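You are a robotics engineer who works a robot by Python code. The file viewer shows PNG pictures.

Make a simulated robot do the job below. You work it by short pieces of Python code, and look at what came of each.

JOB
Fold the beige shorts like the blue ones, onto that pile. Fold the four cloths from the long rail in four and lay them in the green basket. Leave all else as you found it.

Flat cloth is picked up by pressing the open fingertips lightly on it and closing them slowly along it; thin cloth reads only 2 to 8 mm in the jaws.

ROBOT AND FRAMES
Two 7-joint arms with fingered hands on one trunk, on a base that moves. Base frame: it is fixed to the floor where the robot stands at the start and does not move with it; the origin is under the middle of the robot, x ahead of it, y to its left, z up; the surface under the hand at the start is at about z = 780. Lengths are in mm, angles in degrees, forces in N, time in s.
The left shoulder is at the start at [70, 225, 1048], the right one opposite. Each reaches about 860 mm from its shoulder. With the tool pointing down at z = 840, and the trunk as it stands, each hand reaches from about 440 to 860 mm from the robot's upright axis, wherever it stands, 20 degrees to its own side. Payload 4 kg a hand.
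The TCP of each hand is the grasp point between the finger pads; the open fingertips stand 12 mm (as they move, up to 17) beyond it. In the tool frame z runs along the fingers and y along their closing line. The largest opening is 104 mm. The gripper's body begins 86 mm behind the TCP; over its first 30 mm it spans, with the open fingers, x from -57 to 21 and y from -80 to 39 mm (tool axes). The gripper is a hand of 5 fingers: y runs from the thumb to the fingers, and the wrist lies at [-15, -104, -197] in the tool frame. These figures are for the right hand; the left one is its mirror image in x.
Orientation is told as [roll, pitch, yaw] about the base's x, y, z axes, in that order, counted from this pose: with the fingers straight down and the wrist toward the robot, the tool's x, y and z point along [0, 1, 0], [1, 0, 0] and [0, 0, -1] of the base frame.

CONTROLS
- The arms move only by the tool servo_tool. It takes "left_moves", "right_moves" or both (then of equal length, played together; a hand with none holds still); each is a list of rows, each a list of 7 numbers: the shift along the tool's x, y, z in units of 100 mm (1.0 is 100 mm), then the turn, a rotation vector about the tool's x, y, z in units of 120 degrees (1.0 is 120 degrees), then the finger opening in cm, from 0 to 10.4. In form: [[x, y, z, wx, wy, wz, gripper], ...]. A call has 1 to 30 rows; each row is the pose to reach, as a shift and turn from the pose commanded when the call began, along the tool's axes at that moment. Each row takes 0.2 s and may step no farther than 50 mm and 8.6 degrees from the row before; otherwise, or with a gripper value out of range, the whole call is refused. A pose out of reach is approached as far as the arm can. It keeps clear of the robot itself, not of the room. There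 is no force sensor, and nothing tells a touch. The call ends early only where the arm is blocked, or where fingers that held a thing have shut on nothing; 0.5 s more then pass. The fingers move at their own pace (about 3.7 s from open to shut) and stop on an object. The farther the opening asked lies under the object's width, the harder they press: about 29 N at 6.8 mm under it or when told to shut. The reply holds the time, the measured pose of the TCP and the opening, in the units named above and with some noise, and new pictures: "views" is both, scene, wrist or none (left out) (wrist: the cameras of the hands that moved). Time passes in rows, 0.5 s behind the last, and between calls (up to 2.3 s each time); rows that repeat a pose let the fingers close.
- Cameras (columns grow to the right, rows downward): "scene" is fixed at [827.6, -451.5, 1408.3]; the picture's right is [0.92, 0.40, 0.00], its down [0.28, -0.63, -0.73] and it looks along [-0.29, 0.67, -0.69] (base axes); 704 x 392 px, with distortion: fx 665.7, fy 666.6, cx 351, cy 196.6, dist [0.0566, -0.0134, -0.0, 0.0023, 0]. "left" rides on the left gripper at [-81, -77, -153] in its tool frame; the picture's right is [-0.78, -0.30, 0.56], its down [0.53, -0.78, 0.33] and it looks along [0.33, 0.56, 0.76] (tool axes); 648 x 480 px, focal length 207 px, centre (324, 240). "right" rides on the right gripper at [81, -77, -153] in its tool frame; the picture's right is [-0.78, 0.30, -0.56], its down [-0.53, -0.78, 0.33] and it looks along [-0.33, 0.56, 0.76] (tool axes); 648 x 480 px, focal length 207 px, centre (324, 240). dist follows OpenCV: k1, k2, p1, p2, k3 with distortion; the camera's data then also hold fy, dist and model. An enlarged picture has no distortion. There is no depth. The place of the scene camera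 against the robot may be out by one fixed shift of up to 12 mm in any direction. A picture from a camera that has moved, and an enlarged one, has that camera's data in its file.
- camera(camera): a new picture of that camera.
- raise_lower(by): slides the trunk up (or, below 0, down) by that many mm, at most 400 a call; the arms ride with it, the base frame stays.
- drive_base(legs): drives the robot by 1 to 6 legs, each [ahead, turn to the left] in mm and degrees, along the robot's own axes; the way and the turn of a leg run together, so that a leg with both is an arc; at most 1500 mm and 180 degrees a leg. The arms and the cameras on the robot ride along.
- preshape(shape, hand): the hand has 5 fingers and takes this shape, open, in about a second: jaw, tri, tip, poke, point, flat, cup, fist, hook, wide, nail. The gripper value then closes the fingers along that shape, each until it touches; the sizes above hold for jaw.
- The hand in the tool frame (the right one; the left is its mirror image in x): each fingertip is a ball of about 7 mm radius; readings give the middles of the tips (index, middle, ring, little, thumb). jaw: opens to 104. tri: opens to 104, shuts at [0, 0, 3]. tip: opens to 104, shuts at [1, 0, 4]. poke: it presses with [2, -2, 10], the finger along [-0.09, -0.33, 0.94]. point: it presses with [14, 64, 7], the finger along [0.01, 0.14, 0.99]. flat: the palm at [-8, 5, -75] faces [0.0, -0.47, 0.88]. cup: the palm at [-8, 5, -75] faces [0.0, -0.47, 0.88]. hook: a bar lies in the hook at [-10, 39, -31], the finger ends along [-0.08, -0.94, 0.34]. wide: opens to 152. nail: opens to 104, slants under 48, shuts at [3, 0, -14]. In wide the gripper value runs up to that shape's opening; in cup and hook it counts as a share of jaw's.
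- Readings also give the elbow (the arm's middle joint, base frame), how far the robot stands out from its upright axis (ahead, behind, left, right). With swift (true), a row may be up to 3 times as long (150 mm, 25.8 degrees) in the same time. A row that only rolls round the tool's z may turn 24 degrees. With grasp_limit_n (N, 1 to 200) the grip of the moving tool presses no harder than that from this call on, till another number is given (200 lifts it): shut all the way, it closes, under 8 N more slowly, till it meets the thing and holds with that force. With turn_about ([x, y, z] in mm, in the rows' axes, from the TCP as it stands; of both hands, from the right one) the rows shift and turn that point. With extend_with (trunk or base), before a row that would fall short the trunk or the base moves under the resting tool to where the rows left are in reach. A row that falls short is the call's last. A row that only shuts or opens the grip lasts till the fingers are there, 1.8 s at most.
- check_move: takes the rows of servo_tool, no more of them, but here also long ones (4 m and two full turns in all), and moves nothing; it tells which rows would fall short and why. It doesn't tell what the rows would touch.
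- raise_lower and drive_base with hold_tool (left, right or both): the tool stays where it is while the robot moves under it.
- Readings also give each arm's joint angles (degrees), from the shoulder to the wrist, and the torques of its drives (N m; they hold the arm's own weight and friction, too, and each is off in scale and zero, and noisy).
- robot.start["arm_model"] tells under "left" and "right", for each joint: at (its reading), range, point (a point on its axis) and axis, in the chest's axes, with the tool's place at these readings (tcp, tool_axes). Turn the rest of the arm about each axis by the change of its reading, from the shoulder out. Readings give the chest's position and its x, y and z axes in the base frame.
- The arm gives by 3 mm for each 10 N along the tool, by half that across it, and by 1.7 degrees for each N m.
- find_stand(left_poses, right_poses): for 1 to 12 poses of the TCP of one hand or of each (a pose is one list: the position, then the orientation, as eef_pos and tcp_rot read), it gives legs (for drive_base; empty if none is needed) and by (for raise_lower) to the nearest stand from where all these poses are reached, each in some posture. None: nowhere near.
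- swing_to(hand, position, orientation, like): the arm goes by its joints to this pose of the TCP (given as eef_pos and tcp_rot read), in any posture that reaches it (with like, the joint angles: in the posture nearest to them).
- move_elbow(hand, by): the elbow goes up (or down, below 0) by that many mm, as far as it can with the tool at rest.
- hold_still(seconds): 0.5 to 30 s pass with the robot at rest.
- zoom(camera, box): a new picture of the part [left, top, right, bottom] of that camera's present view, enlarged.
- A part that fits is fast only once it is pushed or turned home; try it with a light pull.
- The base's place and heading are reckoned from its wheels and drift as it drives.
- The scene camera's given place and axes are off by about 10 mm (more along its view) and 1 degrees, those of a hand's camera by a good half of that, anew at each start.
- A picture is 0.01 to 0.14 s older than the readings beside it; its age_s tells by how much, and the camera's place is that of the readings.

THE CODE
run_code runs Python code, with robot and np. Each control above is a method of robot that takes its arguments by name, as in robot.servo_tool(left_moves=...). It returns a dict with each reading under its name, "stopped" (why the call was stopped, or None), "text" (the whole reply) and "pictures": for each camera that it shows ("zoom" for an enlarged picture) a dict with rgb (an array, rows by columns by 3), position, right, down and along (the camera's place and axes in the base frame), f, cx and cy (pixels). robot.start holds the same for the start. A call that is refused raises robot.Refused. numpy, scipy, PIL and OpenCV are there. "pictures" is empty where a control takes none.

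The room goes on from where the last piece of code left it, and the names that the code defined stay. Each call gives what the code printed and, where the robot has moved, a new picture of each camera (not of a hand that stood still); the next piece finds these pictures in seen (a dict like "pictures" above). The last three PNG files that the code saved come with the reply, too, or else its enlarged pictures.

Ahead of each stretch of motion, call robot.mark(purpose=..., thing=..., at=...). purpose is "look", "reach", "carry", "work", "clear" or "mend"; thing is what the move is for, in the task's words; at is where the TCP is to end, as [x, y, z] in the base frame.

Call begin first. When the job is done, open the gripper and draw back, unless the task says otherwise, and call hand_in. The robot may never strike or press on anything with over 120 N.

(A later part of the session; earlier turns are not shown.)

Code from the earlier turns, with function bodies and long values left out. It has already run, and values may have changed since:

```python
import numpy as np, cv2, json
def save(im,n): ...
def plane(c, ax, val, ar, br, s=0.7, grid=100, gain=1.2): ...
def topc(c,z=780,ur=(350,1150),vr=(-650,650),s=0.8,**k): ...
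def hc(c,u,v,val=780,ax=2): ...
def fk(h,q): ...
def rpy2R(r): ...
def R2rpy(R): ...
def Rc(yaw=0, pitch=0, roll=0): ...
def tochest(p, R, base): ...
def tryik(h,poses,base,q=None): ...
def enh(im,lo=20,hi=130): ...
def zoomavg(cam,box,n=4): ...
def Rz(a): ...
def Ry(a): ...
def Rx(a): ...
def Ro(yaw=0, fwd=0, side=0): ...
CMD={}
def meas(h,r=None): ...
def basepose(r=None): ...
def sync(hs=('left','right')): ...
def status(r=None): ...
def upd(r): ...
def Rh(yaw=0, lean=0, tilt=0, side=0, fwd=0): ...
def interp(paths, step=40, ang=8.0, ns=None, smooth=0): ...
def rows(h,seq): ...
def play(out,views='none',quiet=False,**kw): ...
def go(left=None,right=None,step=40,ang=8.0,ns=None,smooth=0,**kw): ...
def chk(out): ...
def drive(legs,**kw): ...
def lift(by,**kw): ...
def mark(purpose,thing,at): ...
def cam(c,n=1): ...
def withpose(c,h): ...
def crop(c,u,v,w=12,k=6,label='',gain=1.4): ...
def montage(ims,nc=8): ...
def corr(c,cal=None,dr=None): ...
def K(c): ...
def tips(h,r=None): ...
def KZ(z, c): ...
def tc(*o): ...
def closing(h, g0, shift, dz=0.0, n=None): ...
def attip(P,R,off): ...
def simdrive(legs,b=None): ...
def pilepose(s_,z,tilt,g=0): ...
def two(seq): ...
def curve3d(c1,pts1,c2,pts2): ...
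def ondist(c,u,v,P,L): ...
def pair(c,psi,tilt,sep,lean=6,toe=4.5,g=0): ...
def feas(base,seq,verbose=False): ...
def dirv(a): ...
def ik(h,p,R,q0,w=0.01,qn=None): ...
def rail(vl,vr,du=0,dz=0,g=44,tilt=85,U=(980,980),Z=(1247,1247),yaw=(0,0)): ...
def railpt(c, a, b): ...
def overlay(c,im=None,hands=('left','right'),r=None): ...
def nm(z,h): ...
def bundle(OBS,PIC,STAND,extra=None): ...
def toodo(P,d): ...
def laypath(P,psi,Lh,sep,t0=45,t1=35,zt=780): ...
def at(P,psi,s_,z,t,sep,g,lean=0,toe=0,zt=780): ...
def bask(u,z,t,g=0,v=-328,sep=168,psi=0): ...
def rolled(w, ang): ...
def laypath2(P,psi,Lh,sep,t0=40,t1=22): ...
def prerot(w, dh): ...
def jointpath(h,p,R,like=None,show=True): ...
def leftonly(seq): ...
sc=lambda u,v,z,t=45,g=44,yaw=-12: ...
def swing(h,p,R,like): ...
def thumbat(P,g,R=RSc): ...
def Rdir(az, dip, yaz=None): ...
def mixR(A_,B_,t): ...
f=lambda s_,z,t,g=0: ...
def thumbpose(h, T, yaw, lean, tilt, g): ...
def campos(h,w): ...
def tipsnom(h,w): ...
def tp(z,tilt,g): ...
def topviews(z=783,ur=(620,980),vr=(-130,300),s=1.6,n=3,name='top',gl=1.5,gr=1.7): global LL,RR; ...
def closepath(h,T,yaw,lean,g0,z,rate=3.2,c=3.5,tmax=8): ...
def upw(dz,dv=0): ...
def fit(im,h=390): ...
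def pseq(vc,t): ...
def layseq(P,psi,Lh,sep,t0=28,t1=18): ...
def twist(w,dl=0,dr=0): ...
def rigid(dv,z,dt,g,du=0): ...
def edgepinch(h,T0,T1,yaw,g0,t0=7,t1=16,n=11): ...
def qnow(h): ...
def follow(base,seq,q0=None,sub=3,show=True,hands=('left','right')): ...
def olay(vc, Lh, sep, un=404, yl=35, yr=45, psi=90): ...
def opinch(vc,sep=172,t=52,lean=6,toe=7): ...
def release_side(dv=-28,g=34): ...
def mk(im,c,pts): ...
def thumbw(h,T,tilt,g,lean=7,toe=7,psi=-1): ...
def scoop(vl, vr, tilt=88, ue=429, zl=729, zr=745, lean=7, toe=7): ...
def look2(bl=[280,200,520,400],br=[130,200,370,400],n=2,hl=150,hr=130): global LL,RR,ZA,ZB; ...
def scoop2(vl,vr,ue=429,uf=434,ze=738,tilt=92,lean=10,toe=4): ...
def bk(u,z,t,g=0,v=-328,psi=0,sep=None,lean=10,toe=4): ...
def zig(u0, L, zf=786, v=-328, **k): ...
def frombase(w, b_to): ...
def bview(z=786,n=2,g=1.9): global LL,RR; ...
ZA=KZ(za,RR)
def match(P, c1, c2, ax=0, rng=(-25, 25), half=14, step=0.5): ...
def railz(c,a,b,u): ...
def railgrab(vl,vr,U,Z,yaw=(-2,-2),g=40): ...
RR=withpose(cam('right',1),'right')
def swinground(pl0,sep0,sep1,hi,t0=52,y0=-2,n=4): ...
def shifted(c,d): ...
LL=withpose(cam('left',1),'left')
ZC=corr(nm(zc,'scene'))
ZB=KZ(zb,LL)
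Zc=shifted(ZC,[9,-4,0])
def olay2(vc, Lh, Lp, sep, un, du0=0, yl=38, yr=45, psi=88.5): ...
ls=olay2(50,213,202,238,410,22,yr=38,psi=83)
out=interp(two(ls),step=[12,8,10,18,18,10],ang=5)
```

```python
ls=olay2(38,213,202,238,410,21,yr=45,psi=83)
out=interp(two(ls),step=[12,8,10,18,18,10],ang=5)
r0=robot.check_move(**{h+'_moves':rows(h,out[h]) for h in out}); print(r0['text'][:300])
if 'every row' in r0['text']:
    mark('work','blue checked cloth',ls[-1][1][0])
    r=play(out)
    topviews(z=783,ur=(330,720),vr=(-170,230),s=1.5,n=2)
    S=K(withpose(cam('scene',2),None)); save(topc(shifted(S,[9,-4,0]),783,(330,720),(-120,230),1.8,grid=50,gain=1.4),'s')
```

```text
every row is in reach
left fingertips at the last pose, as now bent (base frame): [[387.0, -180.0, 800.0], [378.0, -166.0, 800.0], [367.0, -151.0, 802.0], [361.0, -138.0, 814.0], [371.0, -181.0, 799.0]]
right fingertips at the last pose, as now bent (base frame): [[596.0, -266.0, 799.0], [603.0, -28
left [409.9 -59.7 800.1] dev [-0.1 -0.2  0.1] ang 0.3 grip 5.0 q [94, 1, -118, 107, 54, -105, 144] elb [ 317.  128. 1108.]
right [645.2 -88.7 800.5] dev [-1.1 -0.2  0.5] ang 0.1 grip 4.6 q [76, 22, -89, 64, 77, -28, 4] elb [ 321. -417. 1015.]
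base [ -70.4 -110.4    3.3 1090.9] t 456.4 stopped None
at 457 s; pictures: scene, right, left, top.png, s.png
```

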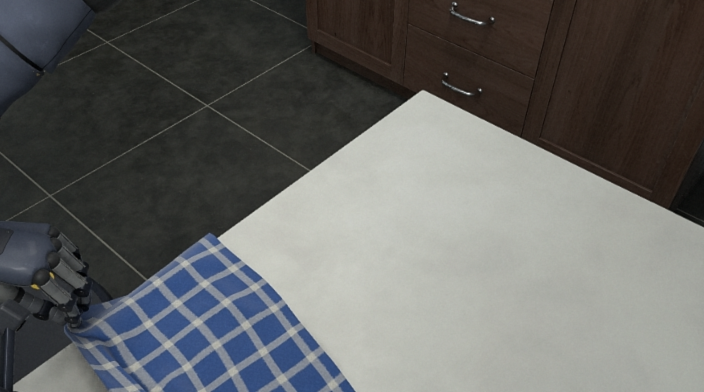

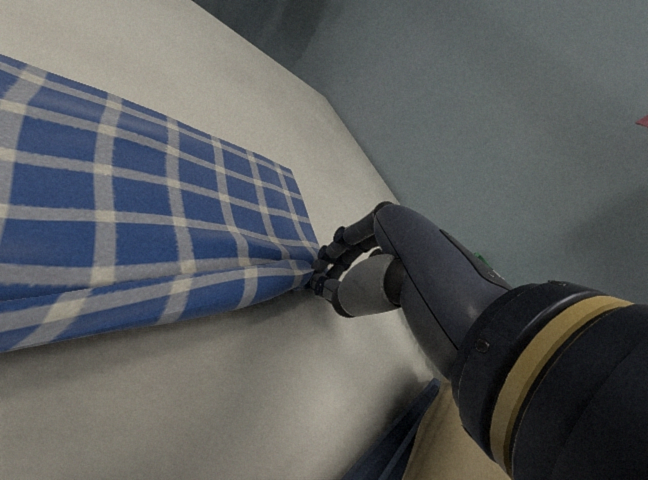

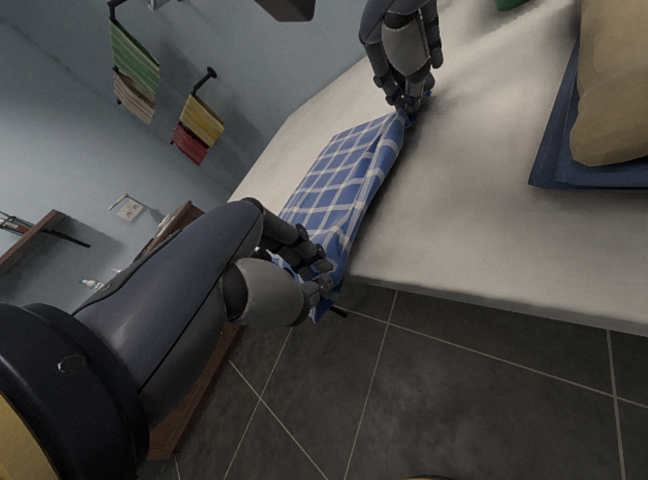

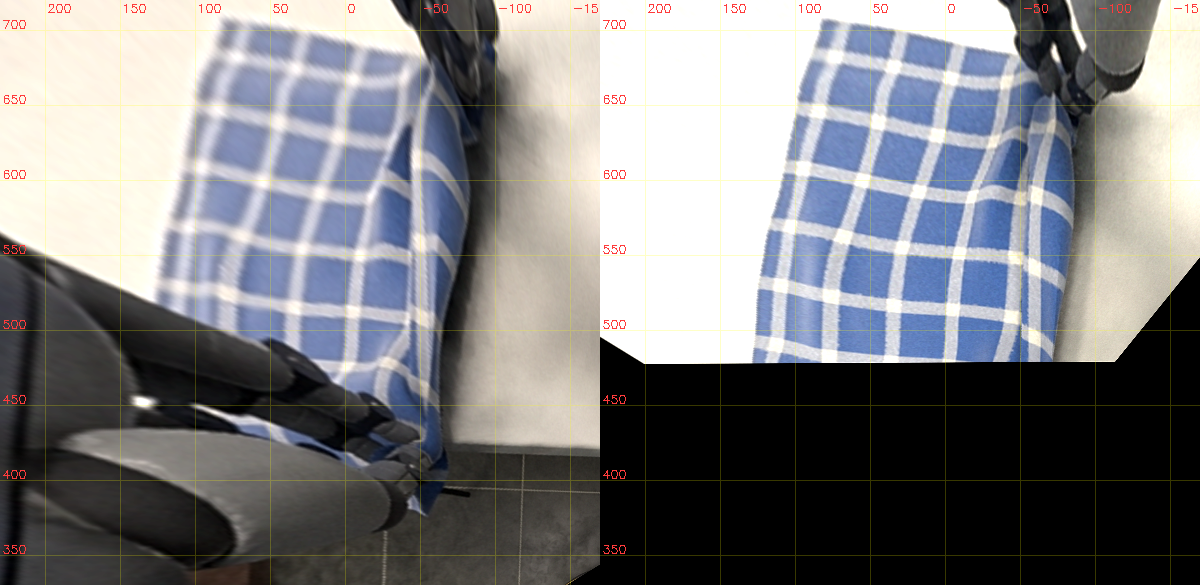

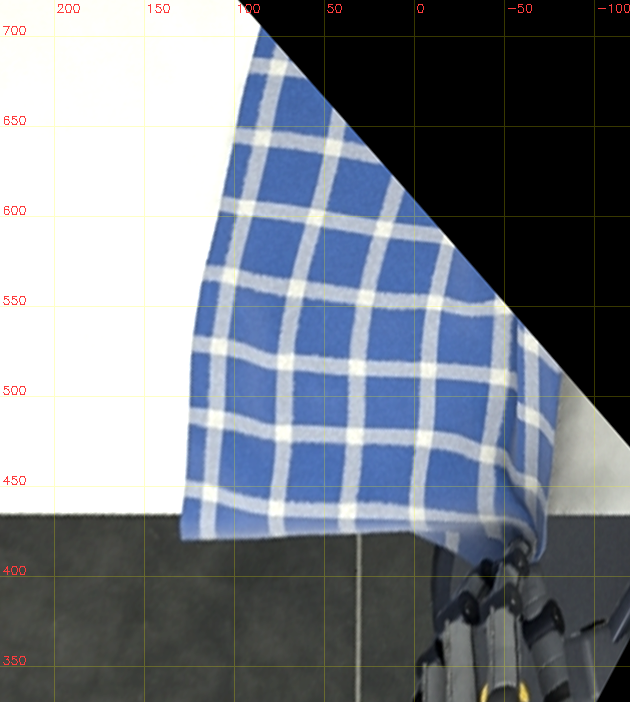

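```python
def roundto(vm,sep=178,dv=-24):
    rel=release_side(dv)
    rel[1]=tuple((p+[0,0,1.5],R,g) for p,R,g in rel[1]); rel[2]=tuple((p+[8,0,-6],R,g) for p,R,g in rel[2])
    return rel+[(([425,vm-35,852],Rz(20)@Ry(-28)@Rh(0,-3),60),([565,vm-125,867],Rz(28)@Ry(-26)@Rh(0,3),60)),
         (([415,vm+55,847],Rz(3)@Ry(-42)@Rh(-3,-5),70),([460,vm-110,857],Rz(8)@Ry(-42)@Rh(5,5),70)),pair([392,vm,830],-1,55,sep,6,7,76)]
seq=roundto(25,dv=-20)
out=interp(two(seq),step=[10,9,20,30,28,24],ang=6,ns=[7,1,1,1,1,1])
def okplay(out,**kw):
    n=len(next(iter(out.values()))); idx=np.unique(np.linspace(0,n-1,min(n,30)).round().astype(int))
    t=robot.check_move(**{h+'_moves':rows(h,[out[h][i] for i in idx]) for h in out})['text']
    if len(out)==2: print('gap',round(min(np.linalg.norm(campos('left',a)-campos('right',b)) for a,b in zip(out['left'],out['right']))))
    if 'every row' not in t: print(t[:500]); return None
    return play(out,**kw)
mark('mend','blue checked cloth',[460,100,795])
r=okplay(out)
look2([290,150,648,420],[20,160,360,420],2)
S=K(withpose(cam('scene',2),None)); save(topc(shifted(S,[9,-4,0]),783,(330,720),(-120,230),1.8,grid=50,gain=1.4),'s')
```

```text
gap 61
left [393.4 113.7 830.3] dev [-0.2 -0.2  0.3] ang 0.2 grip 77.3 q [89, 57, -147, 131, -55, -83, 127] elb [ 161.  398. 1066.]
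right [389.5 -64.3 830.2] dev [-0.9 -0.3  0.2] ang 0.1 grip 74.9 q [41, 20, -93, 120, -52, -93, 82] elb [ 222. -415.  846.]
base [ -70.4 -110.4    3.3 1087.1] t 462.2 stopped None
at 462 s; pictures: scene, right, left, zz.png, s.png
```

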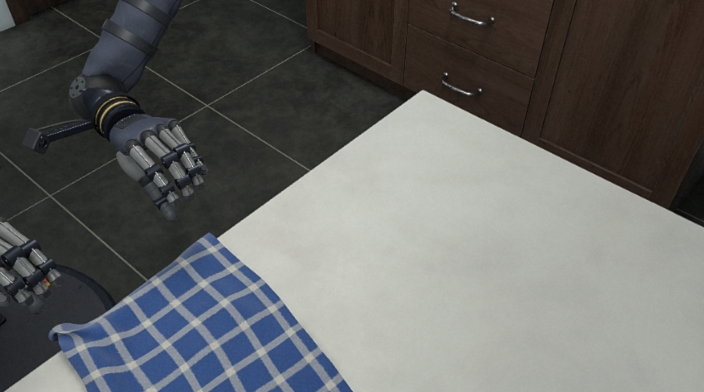

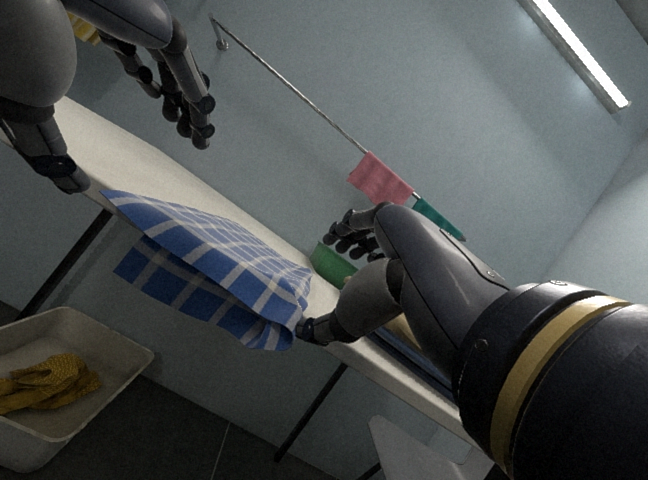

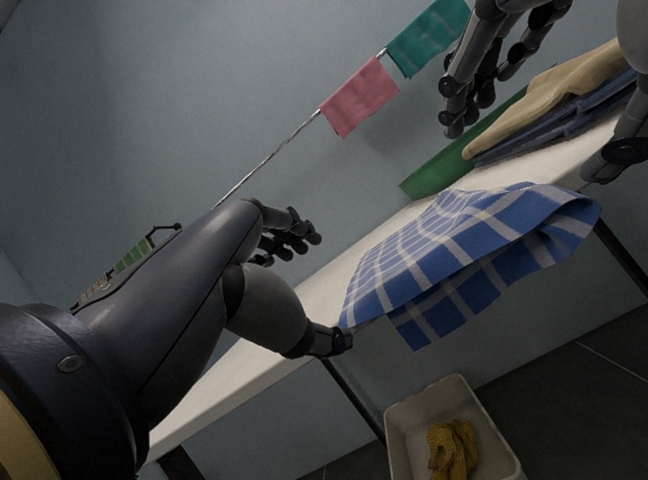

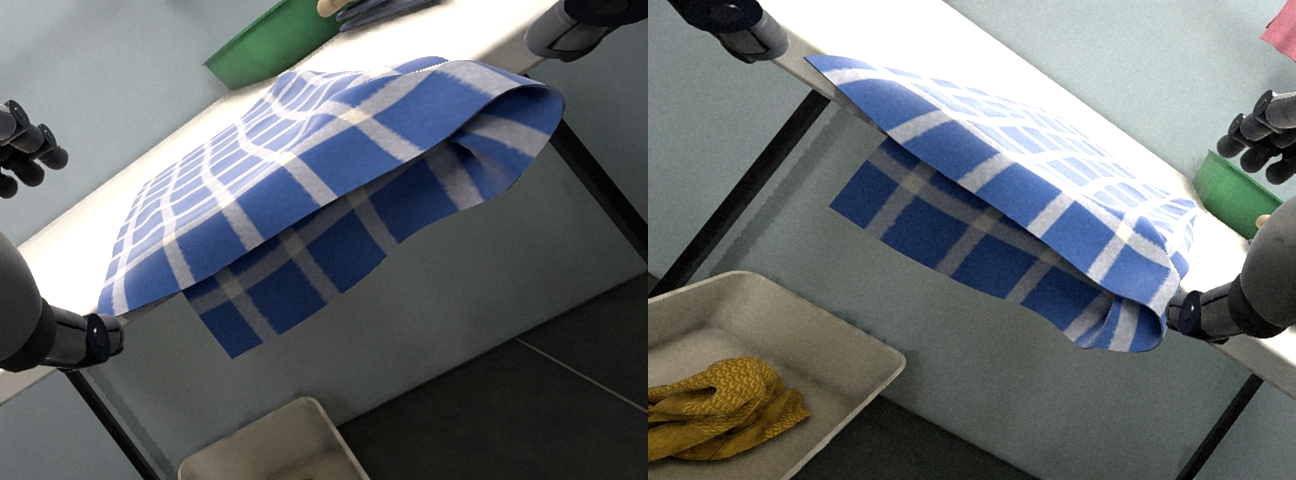

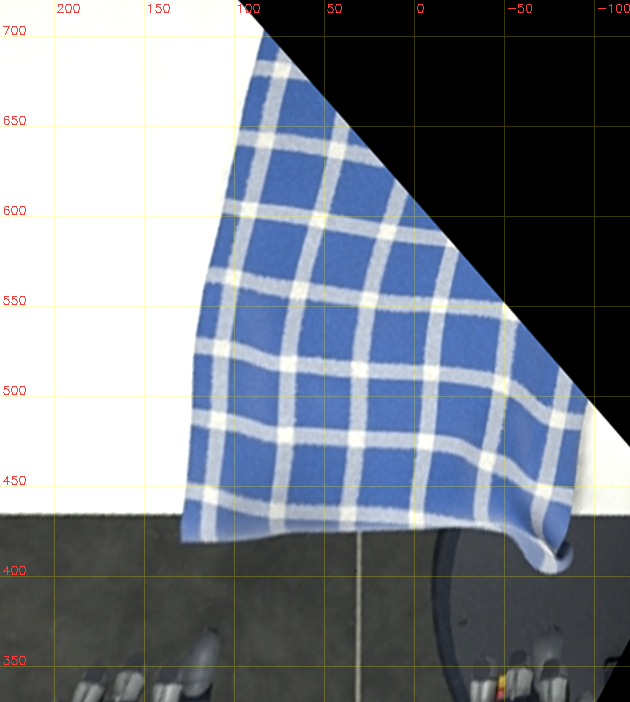

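```python
Lk,Rk=K(LL),K(RR)
print('lower corner',tc((ZB,231,358),(ZA,181,207)),'top corner',hc(ZA,156,57,783),tc((ZA,156,57),(shifted(S,[9,-4,0]),210,233)))
for n,a,b in [('low edge s1',(268,338),(224,234)),('low edge s2',(333,299),(296,273)),('low edge s3',(391,250),(364,302)),('low cross1',(232,287),(263,183)),('top edge s1',(120,315),(190,82)),('top edge s2',(187,287),(249,140)),('top edge s3',(255,247),(320,190)),('top edge s4',(326,202),(385,234)),('top edge s5',(412,156),(450,279)),('fold',(562,105),(515,328))]: print(n,tc((ZB,*a),(ZA,*b)))
```

```text
lower corner ([422.0, 91.0, 719.0], [0.4, 0.4]) top corner [397.2 122.5 783. ] ([416.0, 134.0, 776.0], [0.9, 0.9])
low edge s1 ([424.0, 68.0, 717.0], [0.3, 0.3])
low edge s2 ([425.0, 29.0, 717.0], [0.2, 0.2])
low edge s3 ([427.0, -9.0, 721.0], [0.2, 0.2])
low cross1 ([419.0, 67.0, 752.0], [0.8, 0.8])
top edge s1 ([437.0, 131.0, 767.0], [0.7, 0.7])
top edge s2 ([425.0, 87.0, 763.0], [0.0, 0.0])
top edge s3 ([423.0, 45.0, 762.0], [0.1, 0.1])
top edge s4 ([419.0, 4.0, 763.0], [0.6, 0.6])
top edge s5 ([417.0, -38.0, 761.0], [0.4, 0.4])
fold ([386.0, -74.0, 766.0], [4.9, 4.9])
at 462 s; pictures: none, as the robot has not moved
```

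```python
print('table edge',hc(Lk,262,368,780).round(0), hc(ZB,0,0,780).round(0))
pts=[((400,760),60),((424,748),50),((424.5,762),34),((424.5,772),16),((424.5,774),4),((424.5,774),0),((424.5,774),0)]
sq=[thumbw('left',[u,112,z],82,g,8,3) for (u,z),g in pts]
print([tipsnom('left',w).round(0).tolist() for w in sq[3:5]])
out=interp({'left':sq},step=[16,10,5,5,4,4,4],ang=6,ns=[1,2,4,4,3,1,1])
print(min(np.linalg.norm(campos('left',a)-campos('right',CMD['right'])) for a in out['left']))
r=okplay(out,grasp_limit_n=12)
print(tips('left').round(0).tolist())
look2([270,220,420,330],[60,170,260,330],2)
```

```text
table edge [447. 254. 780.] [ 73.  56. 780.]
[[[429.0, 104.0, 802.0], [432.0, 121.0, 803.0], [431.0, 138.0, 804.0], [424.0, 112.0, 772.0]], [[427.0, 105.0, 792.0], [430.0, 122.0, 793.0], [429.0, 139.0, 794.0], [424.0, 112.0, 774.0]]]
72.02072607575347
left [422.4 111.7 784.6] dev [-1.  -0.1  0.8] ang 0.2 grip 0.0 q [52, 48, -119, 99, -85, -94, 138] elb [152. 363. 939.]
right [389.6 -63.8 830.4] dev [-0.8  0.2  0.4] ang 0.2 grip 74.9 q [41, 20, -93, 120, -52, -93, 82] elb [ 222. -415.  848.]
base [ -70.4 -110.4    3.3 1088.8] t 468.6 stopped None
[[426.0, 103.0, 788.0], [430.0, 121.0, 788.0], [427.0, 140.0, 786.0], [419.0, 157.0, 790.0], [425.0, 110.0, 776.0]]
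at 469 s; pictures: scene, left, zz.png
```

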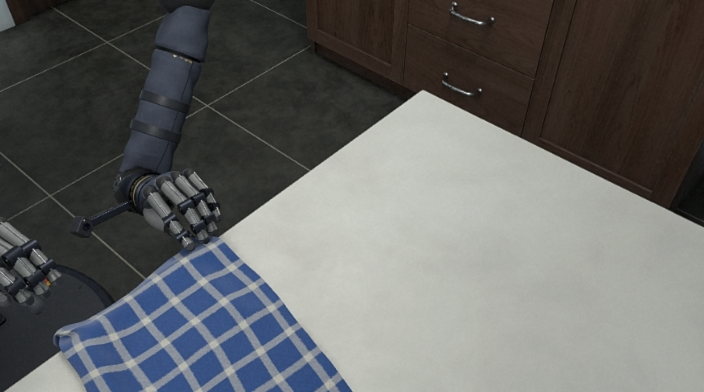

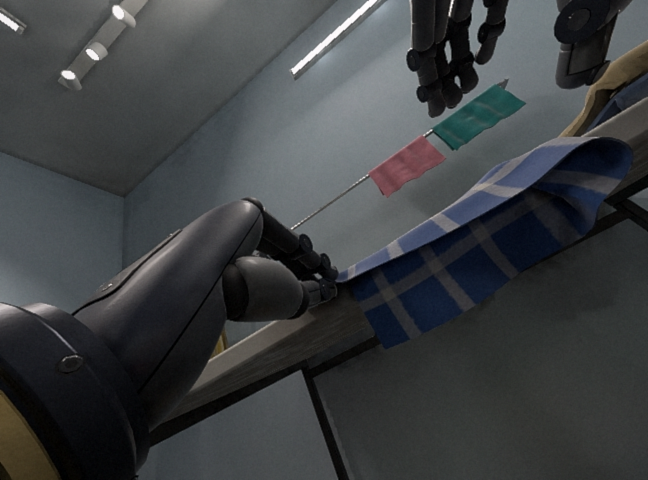

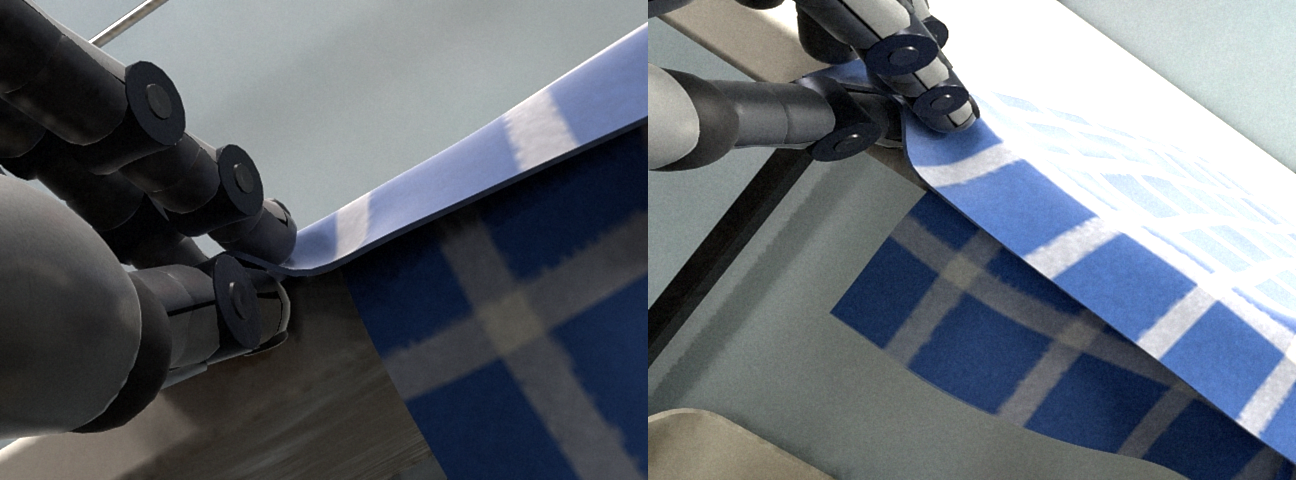

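```python
p0,R0_,_=CMD['left']
sq=[(p0+[-22,-10,7],R0_,0),(p0+[-46,-39,5],R0_,0)]
mark('mend','blue checked cloth',sq[-1][0])
r=okplay(interp({'left':sq},step=6))
look2([290,120,648,400],[60,160,360,400],2)
S=K(withpose(cam('scene',2),None)); save(topc(shifted(S,[9,-4,0]),783,(330,720),(-120,230),1.8,grid=50,gain=1.4),'s')
```

```text
left [377.   72.5 789.4] dev [-0.4 -0.3  0.6] ang 0.2 grip 0.0 q [46, 47, -116, 106, -89, -96, 128] elb [140. 357. 918.]
right [389.7 -63.9 830.3] dev [-0.7  0.1  0.3] ang 0.2 grip 74.9 q [41, 20, -93, 120, -52, -93, 82] elb [ 222. -415.  847.]
base [ -70.4 -110.4    3.3 1088.2] t 471.8 stopped None
at 472 s; pictures: scene, left, zz.png, s.png
```

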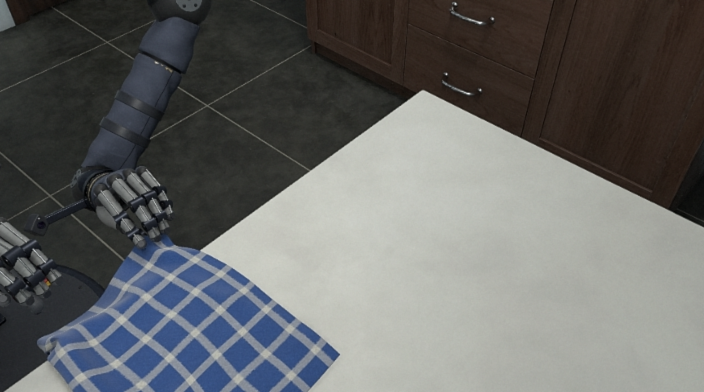

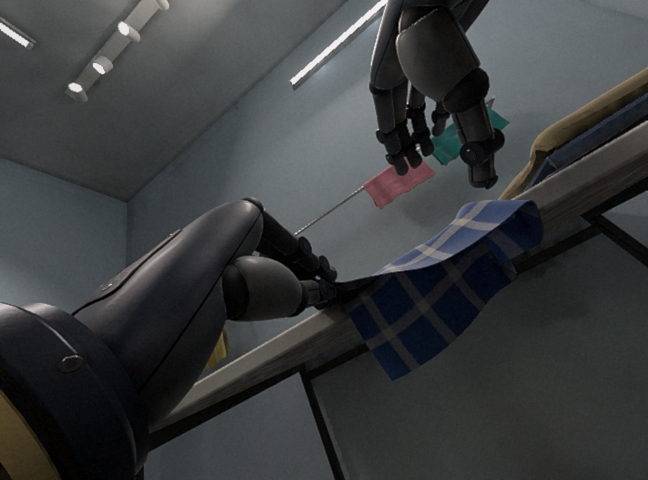

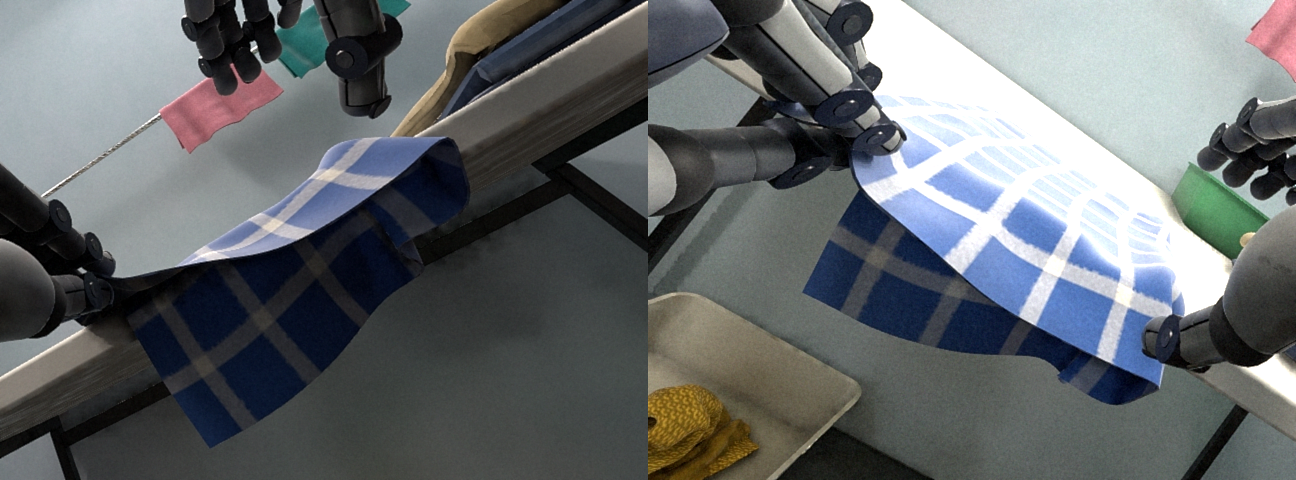

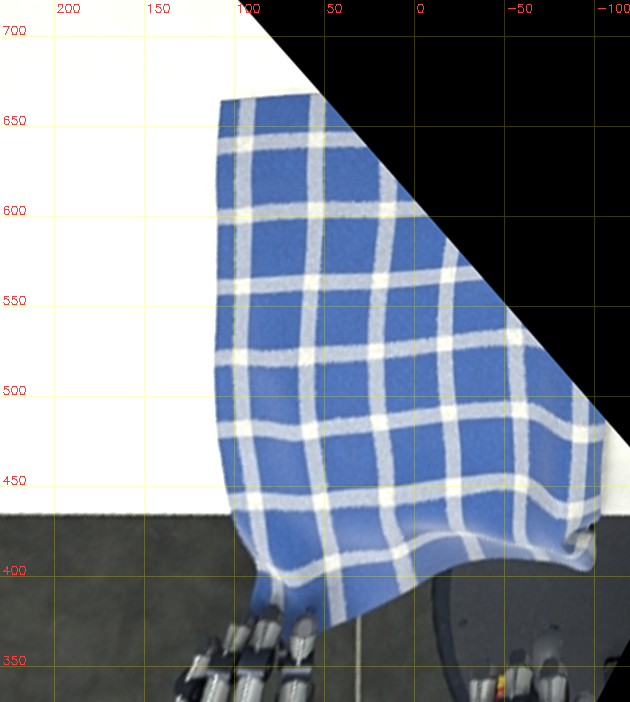

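```python
print('lower corner',tc((ZB,211,447),(ZA,156,293)))
for n,a,b in [('low edge s1',(250,425),(198,316)),('low cross1',(203,360),(231,257)),('low edge s2',(313,378),(280,344)),('low edge s3',(366,320),(355,355)),('low kink',(422,262),(412,378)),('top edge s2',(205,260),(228,197)),('top edge s3',(257,253),(310,268)),('top edge s4',(308,234),(380,318)),('top edge s5',(375,187),(457,358)),('fold',(455,142),(514,385)),('fold low',(450,216),(470,404))]: print(n,tc((ZB,*a),(ZA,*b)))
```

```text
lower corner ([423.0, 65.0, 697.0], [0.6, 0.6])
low edge s1 ([421.0, 43.0, 698.0], [0.1, 0.1])
low cross1 ([418.0, 47.0, 732.0], [0.3, 0.3])
low edge s2 ([424.0, 6.0, 704.0], [0.6, 0.6])
low edge s3 ([427.0, -29.0, 716.0], [0.6, 0.6])
low kink ([414.0, -59.0, 728.0], [1.6, 1.6])
top edge s2 ([365.0, 33.0, 773.0], [15.1, 15.1])
top edge s3 ([381.0, 6.0, 762.0], [6.8, 6.8])
top edge s4 ([389.0, -24.0, 758.0], [0.5, 0.5])
top edge s5 ([390.0, -61.0, 761.0], [2.1, 2.1])
fold ([393.0, -95.0, 762.0], [0.2, 0.2])
fold low ([407.0, -84.0, 738.0], [4.0, 4.0])
at 472 s; pictures: none, as the robot has not moved
```

```python
sq=[([388,70,825],R0_,0),([402,66,858],R0_,0),([368,60,858],R0_,0),([356,58,822],R0_,0),([352,58,788],R0_,0)]
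r=okplay(interp({'left':sq},step=11,smooth=1))
look2([290,120,648,420],[20,160,360,420],2)
S=K(withpose(cam('scene',2),None)); save(topc(shifted(S,[9,-4,0]),783,(330,720),(-120,230),1.8,grid=50,gain=1.4),'s')
```

```text
left [351.6  57.6 788.9] dev [-0.4 -0.4  0.9] ang 0.3 grip 0.0 q [43, 46, -116, 108, -92, -98, 124] elb [133. 353. 907.]
right [389.7 -63.9 830.3] dev [-0.7  0.1  0.3] ang 0.2 grip 74.9 q [41, 20, -93, 120, -52, -93, 82] elb [ 222. -415.  848.]
base [ -70.4 -110.4    3.3 1088.5] t 476.4 stopped None
at 476 s; pictures: scene, left, zz.png, s.png
```

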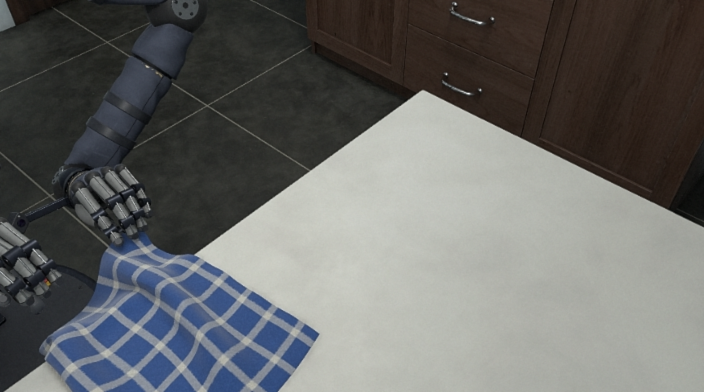

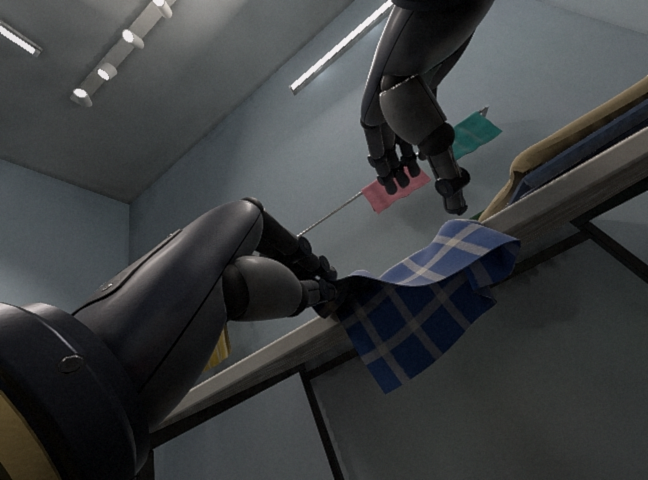

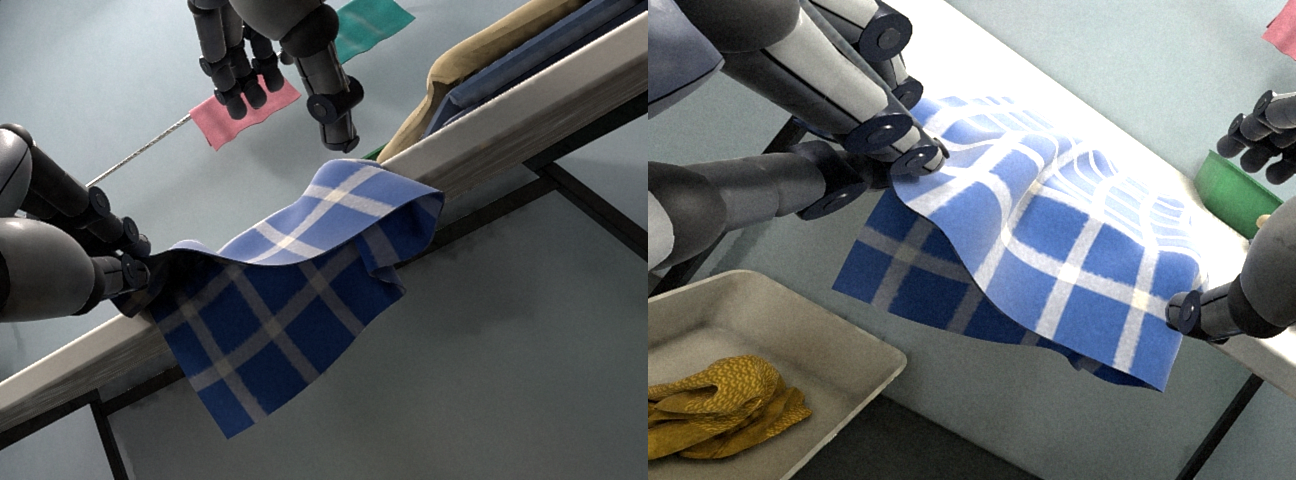

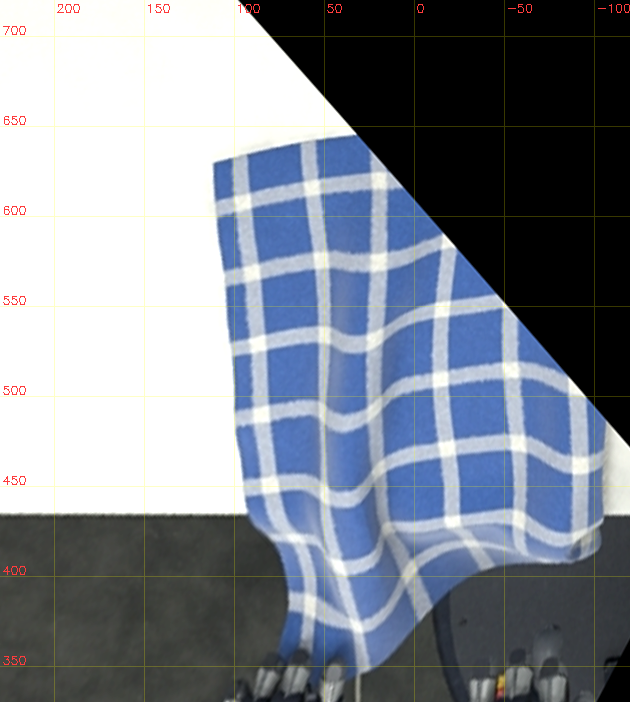

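```python
print('lower corner',tc((ZB,227,438),(ZA,184,288)))
for n,a,b in [('low edge s1',(260,418),(229,307)),('low cross1',(222,368),(259,255)),('low edge s2',(313,379),(305,334)),('low kink',(403,292),(428,368)),('top edge s4',(312,262),(396,335)),('top edge s5',(378,221),(473,370)),('fold',(443,195),(516,391))]: print(n,tc((ZB,*a),(ZA,*b)))
```

```text
lower corner ([420.0, 68.0, 686.0], [0.8, 0.8])
low edge s1 ([421.0, 45.0, 688.0], [0.5, 0.5])
low cross1 ([421.0, 50.0, 718.0], [1.7, 1.7])
low edge s2 ([422.0, 7.0, 693.0], [1.1, 1.1])
low kink ([418.0, -58.0, 712.0], [0.3, 0.3])
top edge s4 ([378.0, -25.0, 745.0], [2.6, 2.6])
top edge s5 ([380.0, -64.0, 748.0], [3.5, 3.5])
fold ([387.0, -94.0, 744.0], [0.8, 0.8])
at 476 s; pictures: none, as the robot has not moved
```

```python
pts=[((365,735),86),((385,699),90),((432,699),90),((432,711),80),((412,728),60),((397,747),36),((391,762),16),((391,766),4),((391,766),0),((391,766),0)]
sq=[thumbw('right',[u,-82,z],t,g,l,4) for ((u,z),g),t,l in zip(pts,[74,88]+[92]*8,[12]+[13]*9)]
out=interp({'right':sq},step=[22,18,14,6,8,8,6,4,4,4],ang=7,ns=[1,1,1,2,4,4,4,3,1,1])
print(min(np.linalg.norm(campos('right',a)-campos('left',CMD['left'])) for a in out['right']),[tipsnom('right',w)[:3,2].min().round(0) for w in sq])
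mark('reach','blue checked cloth',sq[-1][0])
r=okplay(out,grasp_limit_n=16)
print(tips('right').round(0).tolist())
look2([290,100,648,420],[0,120,360,420],2)
```

```text
48.58548298364323 [np.float64(832.0), np.float64(803.0), np.float64(803.0), np.float64(805.0), np.float64(802.0), np.float64(797.0), np.float64(792.0), np.float64(785.0), np.float64(783.0), np.float64(783.0)]
left [351.5  57.9 788.9] dev [-0.5 -0.1  0.9] ang 0.2 grip 0.0 q [43, 46, -116, 109, -92, -98, 124] elb [132. 354. 907.]
right [387.4 -81.5 776.4] dev [-0.8  0.4  1. ] ang 0.3 grip 4.4 q [37, 19, -107, 86, -94, -98, 114] elb [ 205. -409.  831.]
base [ -70.4 -110.4    3.3 1087.6] t 482.9 stopped None
[[390.0, -74.0, 784.0], [392.0, -91.0, 783.0], [393.0, -109.0, 781.0], [384.0, -125.0, 784.0], [388.0, -81.0, 770.0]]
at 483 s; pictures: scene, right, zz.png
```

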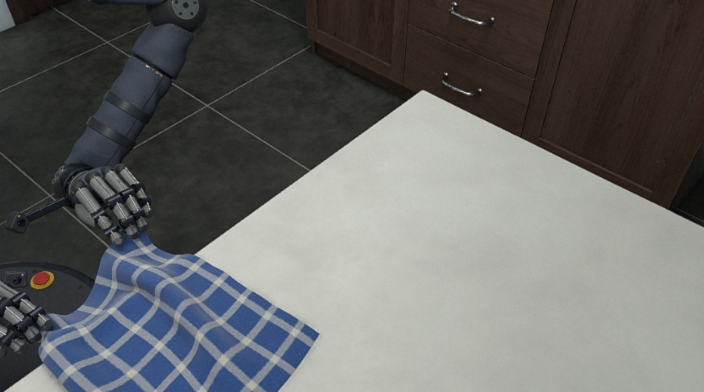

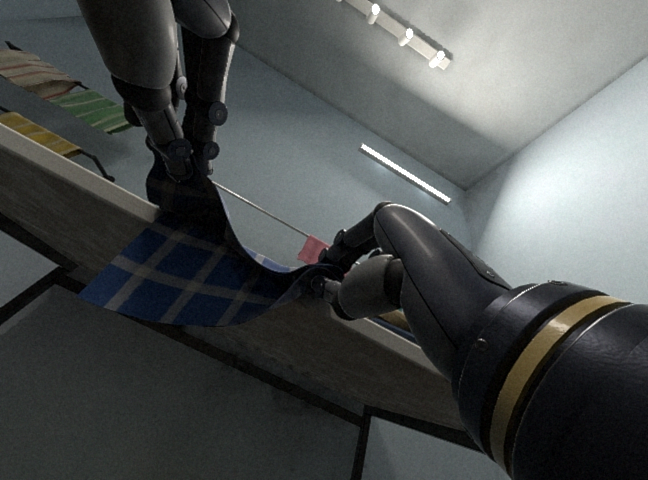

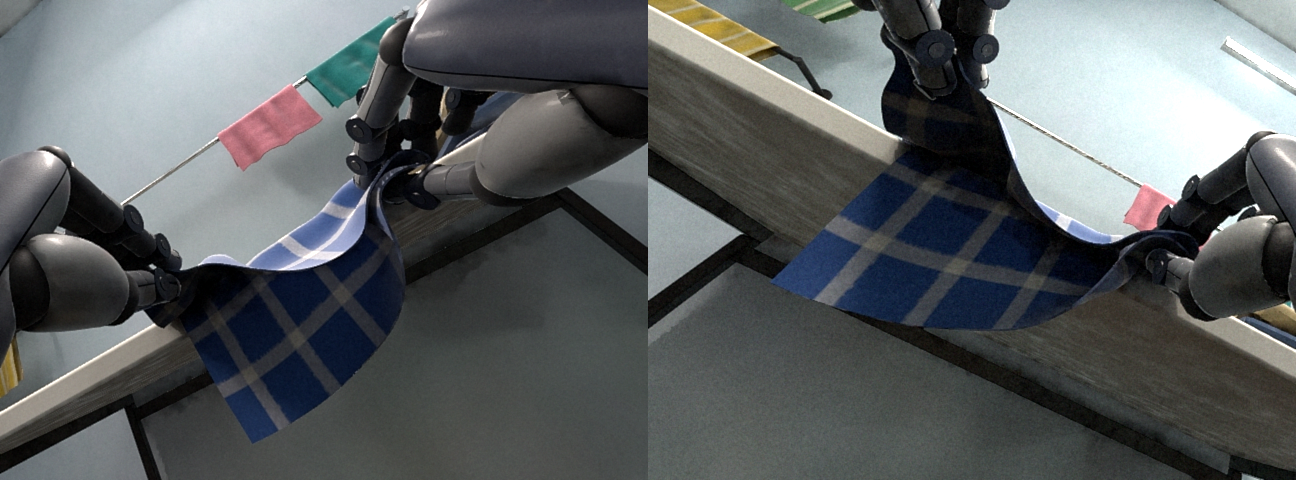

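```python
print('lower corner',tc((ZB,252,443),(ZA,124,285)),'s1',tc((ZB,284,423),(ZA,172,305)),'hem at edge',tc((ZB,178,322),(ZA,257,150)))
sq=[thumbw('left',[u,v,z],t,g,l,4) for (u,v,z),t,g,l in [((356,60,755),88,0,11),((356,60,748),90,20,12),((340,62,725),92,56,13),((345,60,690),92,98,13)]]
out=interp({'left':sq},step=[9,6,14,16],ang=7,ns=[1,3,4,5])
print(min(np.linalg.norm(campos('left',a)-campos('right',CMD['right'])) for a in out['left']),[w[0].round(0).tolist() for w in sq])
```

```text
lower corner ([424.0, 71.0, 685.0], [0.8, 0.8]) s1 ([420.0, 47.0, 687.0], [0.7, 0.7]) hem at edge ([428.0, 83.0, 771.0], [0.7, 0.7])
69.87964776397311 [[354.0, 60.0, 765.0], [354.0, 59.0, 765.0], [336.0, 60.0, 760.0], [341.0, 57.0, 746.0]]
at 483 s; pictures: none, as the robot has not moved
```

```python
mark('reach','blue checked cloth',[356,60,770])
r=okplay(out)
look2([290,120,648,440],[20,120,360,420],2)
```

```text
left [340.1  57.2 746.7] dev [-0.5  0.5  0.4] ang 0.1 grip 94.0 q [35, 41, -111, 91, -104, -101, 134] elb [118. 330. 871.]
right [387.6 -81.5 776. ] dev [-0.6  0.3  0.6] ang 0.3 grip 0.0 q [37, 19, -107, 86, -94, -98, 114] elb [ 204. -410.  831.]
base [ -70.4 -110.4    3.3 1088.4] t 486.6 stopped None
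at 487 s; pictures: scene, right, left, zz.png
```

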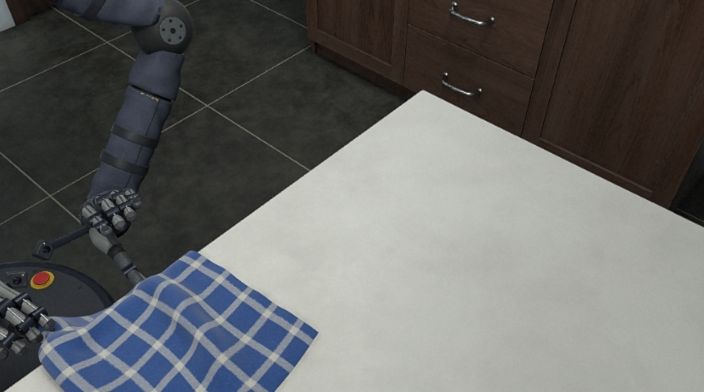

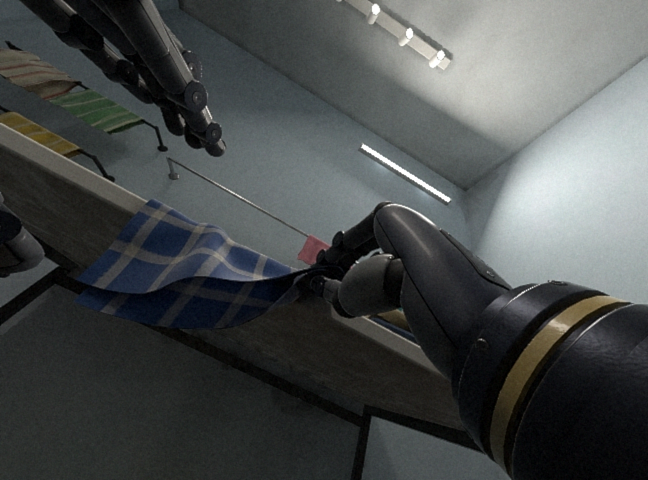

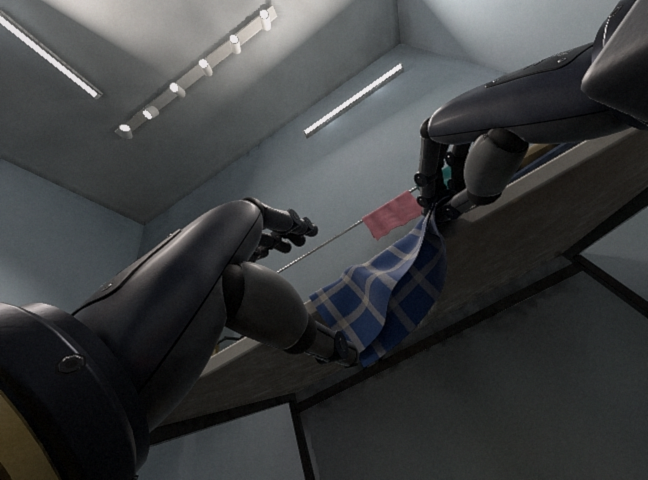

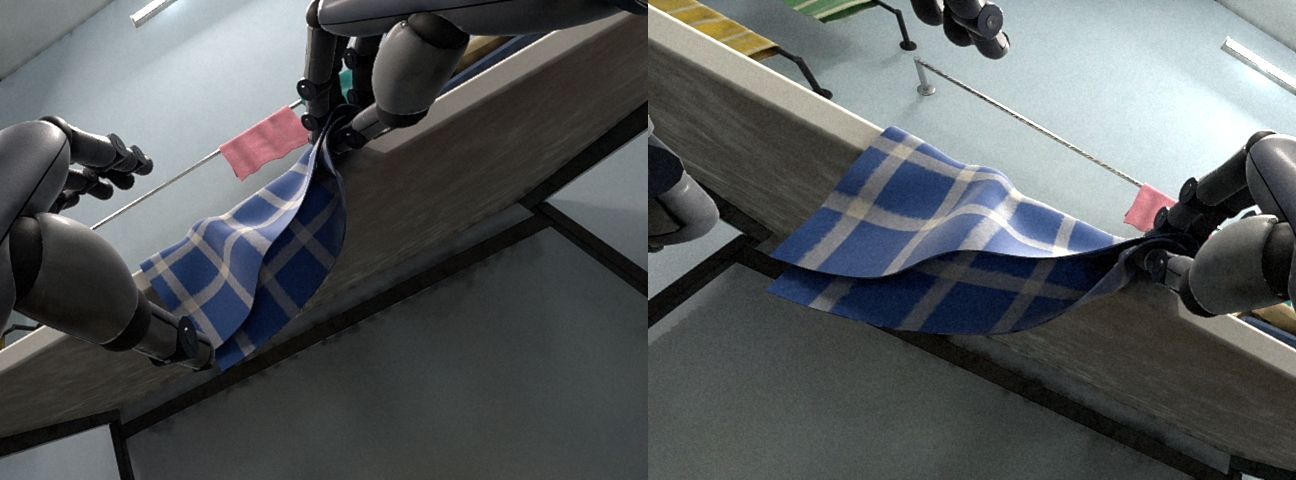

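```python
print(hc(ZA,119,291,424,0),hc(ZA,124,257,418,0))
pts=[((375,50,673),104,100),((442,50,673),104,102),((442,50,686),98,101),((418,51,692),88,99),((388,53,710),68,96),((367,56,736),40,93),((359,58,758),16,92),((358,58,763),4,92),((358,58,763),0,92),((358,58,763),0,92)]
sq=[thumbw('left',T,t,g,13,4) for T,g,t in pts]
out=interp({'left':sq},step=[16,14,6,9,10,10,8,4,4,4],ang=7,ns=[1,1,2,3,4,5,4,3,1,1])
gap=min(np.linalg.norm(campos('left',a)-campos('right',CMD['right'])) for a in out['left']); print(gap,[tipsnom('left',w)[1].round(0).tolist() for w in sq[:5]])
if gap>54:
    r=okplay(out,grasp_limit_n=16)
    print(tips('left').round(0).tolist())
    look2([270,120,600,400],[0,60,360,360],2,110,100)
```

```text
[424.   69.2 682.3] [418.   76.1 693.9]
63.452106387139054 [[358.0, 52.0, 791.0], [421.0, 52.0, 791.0], [424.0, 53.0, 798.0], [406.0, 54.0, 795.0], [383.0, 58.0, 793.0]]
left [354.6  58.2 772.8] dev [-0.6  0.3  0.4] ang 0.3 grip 0.0 q [31, 45, -100, 96, -108, -93, 134] elb [ 98. 345. 875.]
right [387.6 -81.5 776. ] dev [-0.6  0.3  0.6] ang 0.3 grip 0.0 q [37, 19, -107, 86, -94, -98, 114] elb [ 204. -410.  831.]
base [ -70.4 -110.4    3.3 1088.2] t 495.0 stopped None
[[356.0, 51.0, 779.0], [360.0, 67.0, 778.0], [361.0, 85.0, 779.0], [353.0, 102.0, 781.0], [356.0, 58.0, 769.0]]
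at 495 s; pictures: scene, left, zz.png
```

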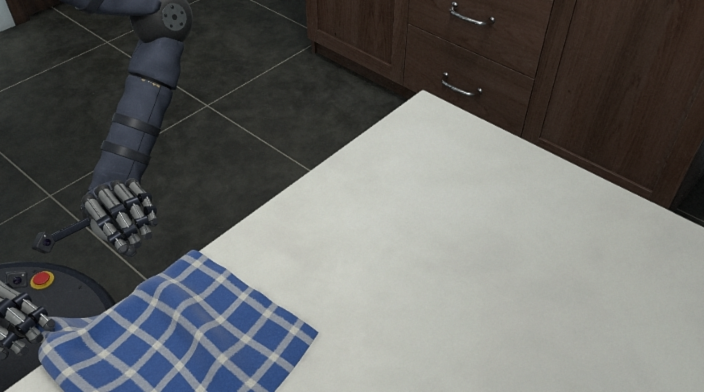

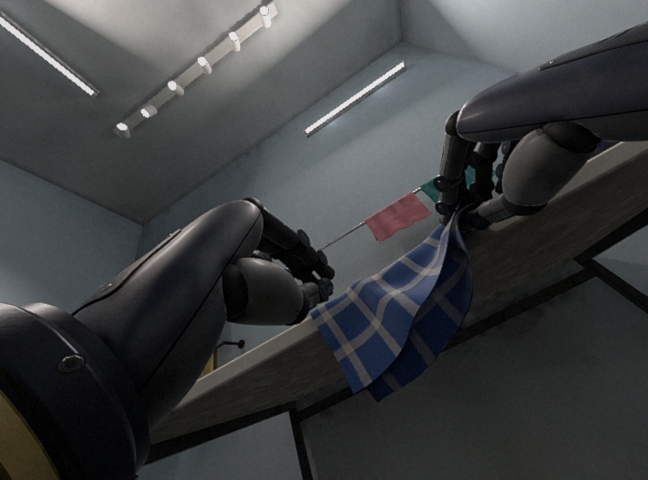

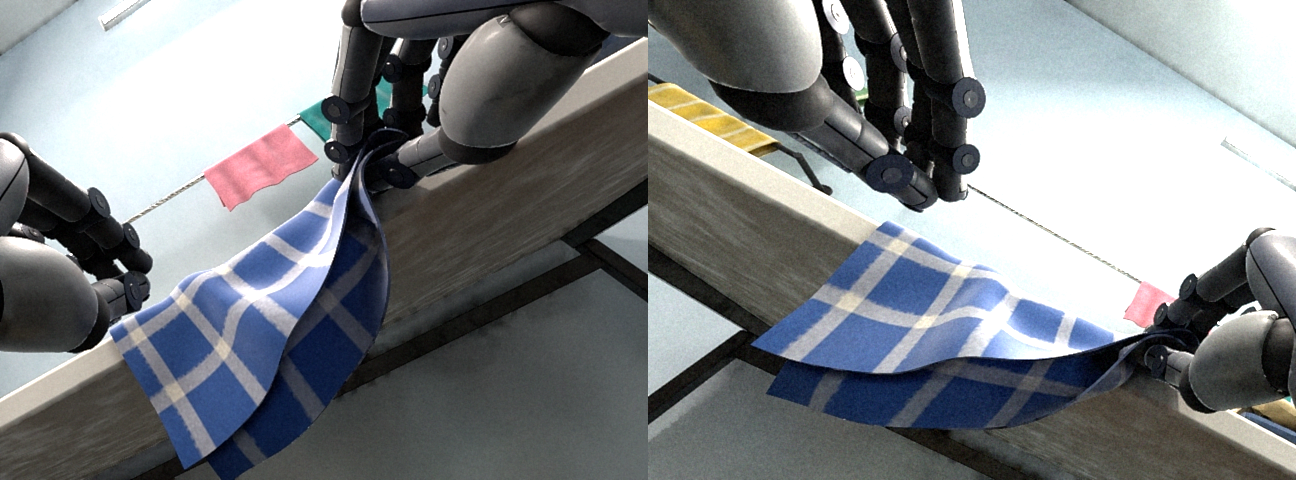

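```python
print('top',tc((ZB,184,468),(ZA,104,347)),'lower',hc(ZA,119,393,424,0),tc((K(LL),378,402),(ZA,119,393)))
pts=[((350,55,715),70,96),((378,50,671),104,101),((447,50,671),104,103),((447,50,688),98,102),((436,50,700),90,100),((416,51,710),78,98),((394,53,722),60,96)]
sq=[thumbw('left',T,t,g,13,4) for T,g,t in pts]
out=interp({'left':sq},step=[14,14,14,6,6,8,8],ang=7,ns=[11,6,1,2,2,3,3])
gap=min(np.linalg.norm(campos('left',a)-campos('right',CMD['right'])) for a in out['left']); print(gap,[tipsnom('left',w)[1].round(0).tolist() for w in sq])
mark('mend','blue checked cloth',[356,58,773])
if gap>54:
    r=okplay(out,grasp_limit_n=16)
    print(tips('left').round(0).tolist())
    look2([270,150,600,430],[0,90,360,390],2,110,100)
```

```text
top ([422.0, 86.0, 693.0], [0.2, 0.2]) lower [424.   67.1 680.4] ([429.0, 70.0, 680.0], [0.2, 0.2])
61.51790785190961 [[345.0, 60.0, 800.0], [359.0, 52.0, 789.0], [424.0, 52.0, 788.0], [427.0, 53.0, 800.0], [422.0, 53.0, 805.0], [407.0, 55.0, 803.0], [390.0, 58.0, 798.0]]
left [387.   51.  759.3] dev [-0.7 -0.1  0.3] ang 0.2 grip 61.5 q [32, 39, -99, 84, -108, -95, 138] elb [116. 318. 859.]
right [387.6 -81.5 776. ] dev [-0.6  0.3  0.6] ang 0.3 grip 0.0 q [37, 19, -107, 86, -94, -98, 114] elb [ 204. -410.  831.]
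base [ -70.4 -110.4    3.3 1088.7] t 502.5 stopped None
[[386.0, 41.0, 796.0], [389.0, 58.0, 798.0], [389.0, 75.0, 797.0], [383.0, 93.0, 799.0], [394.0, 52.0, 723.0]]
at 503 s; pictures: scene, left, zz.png
```

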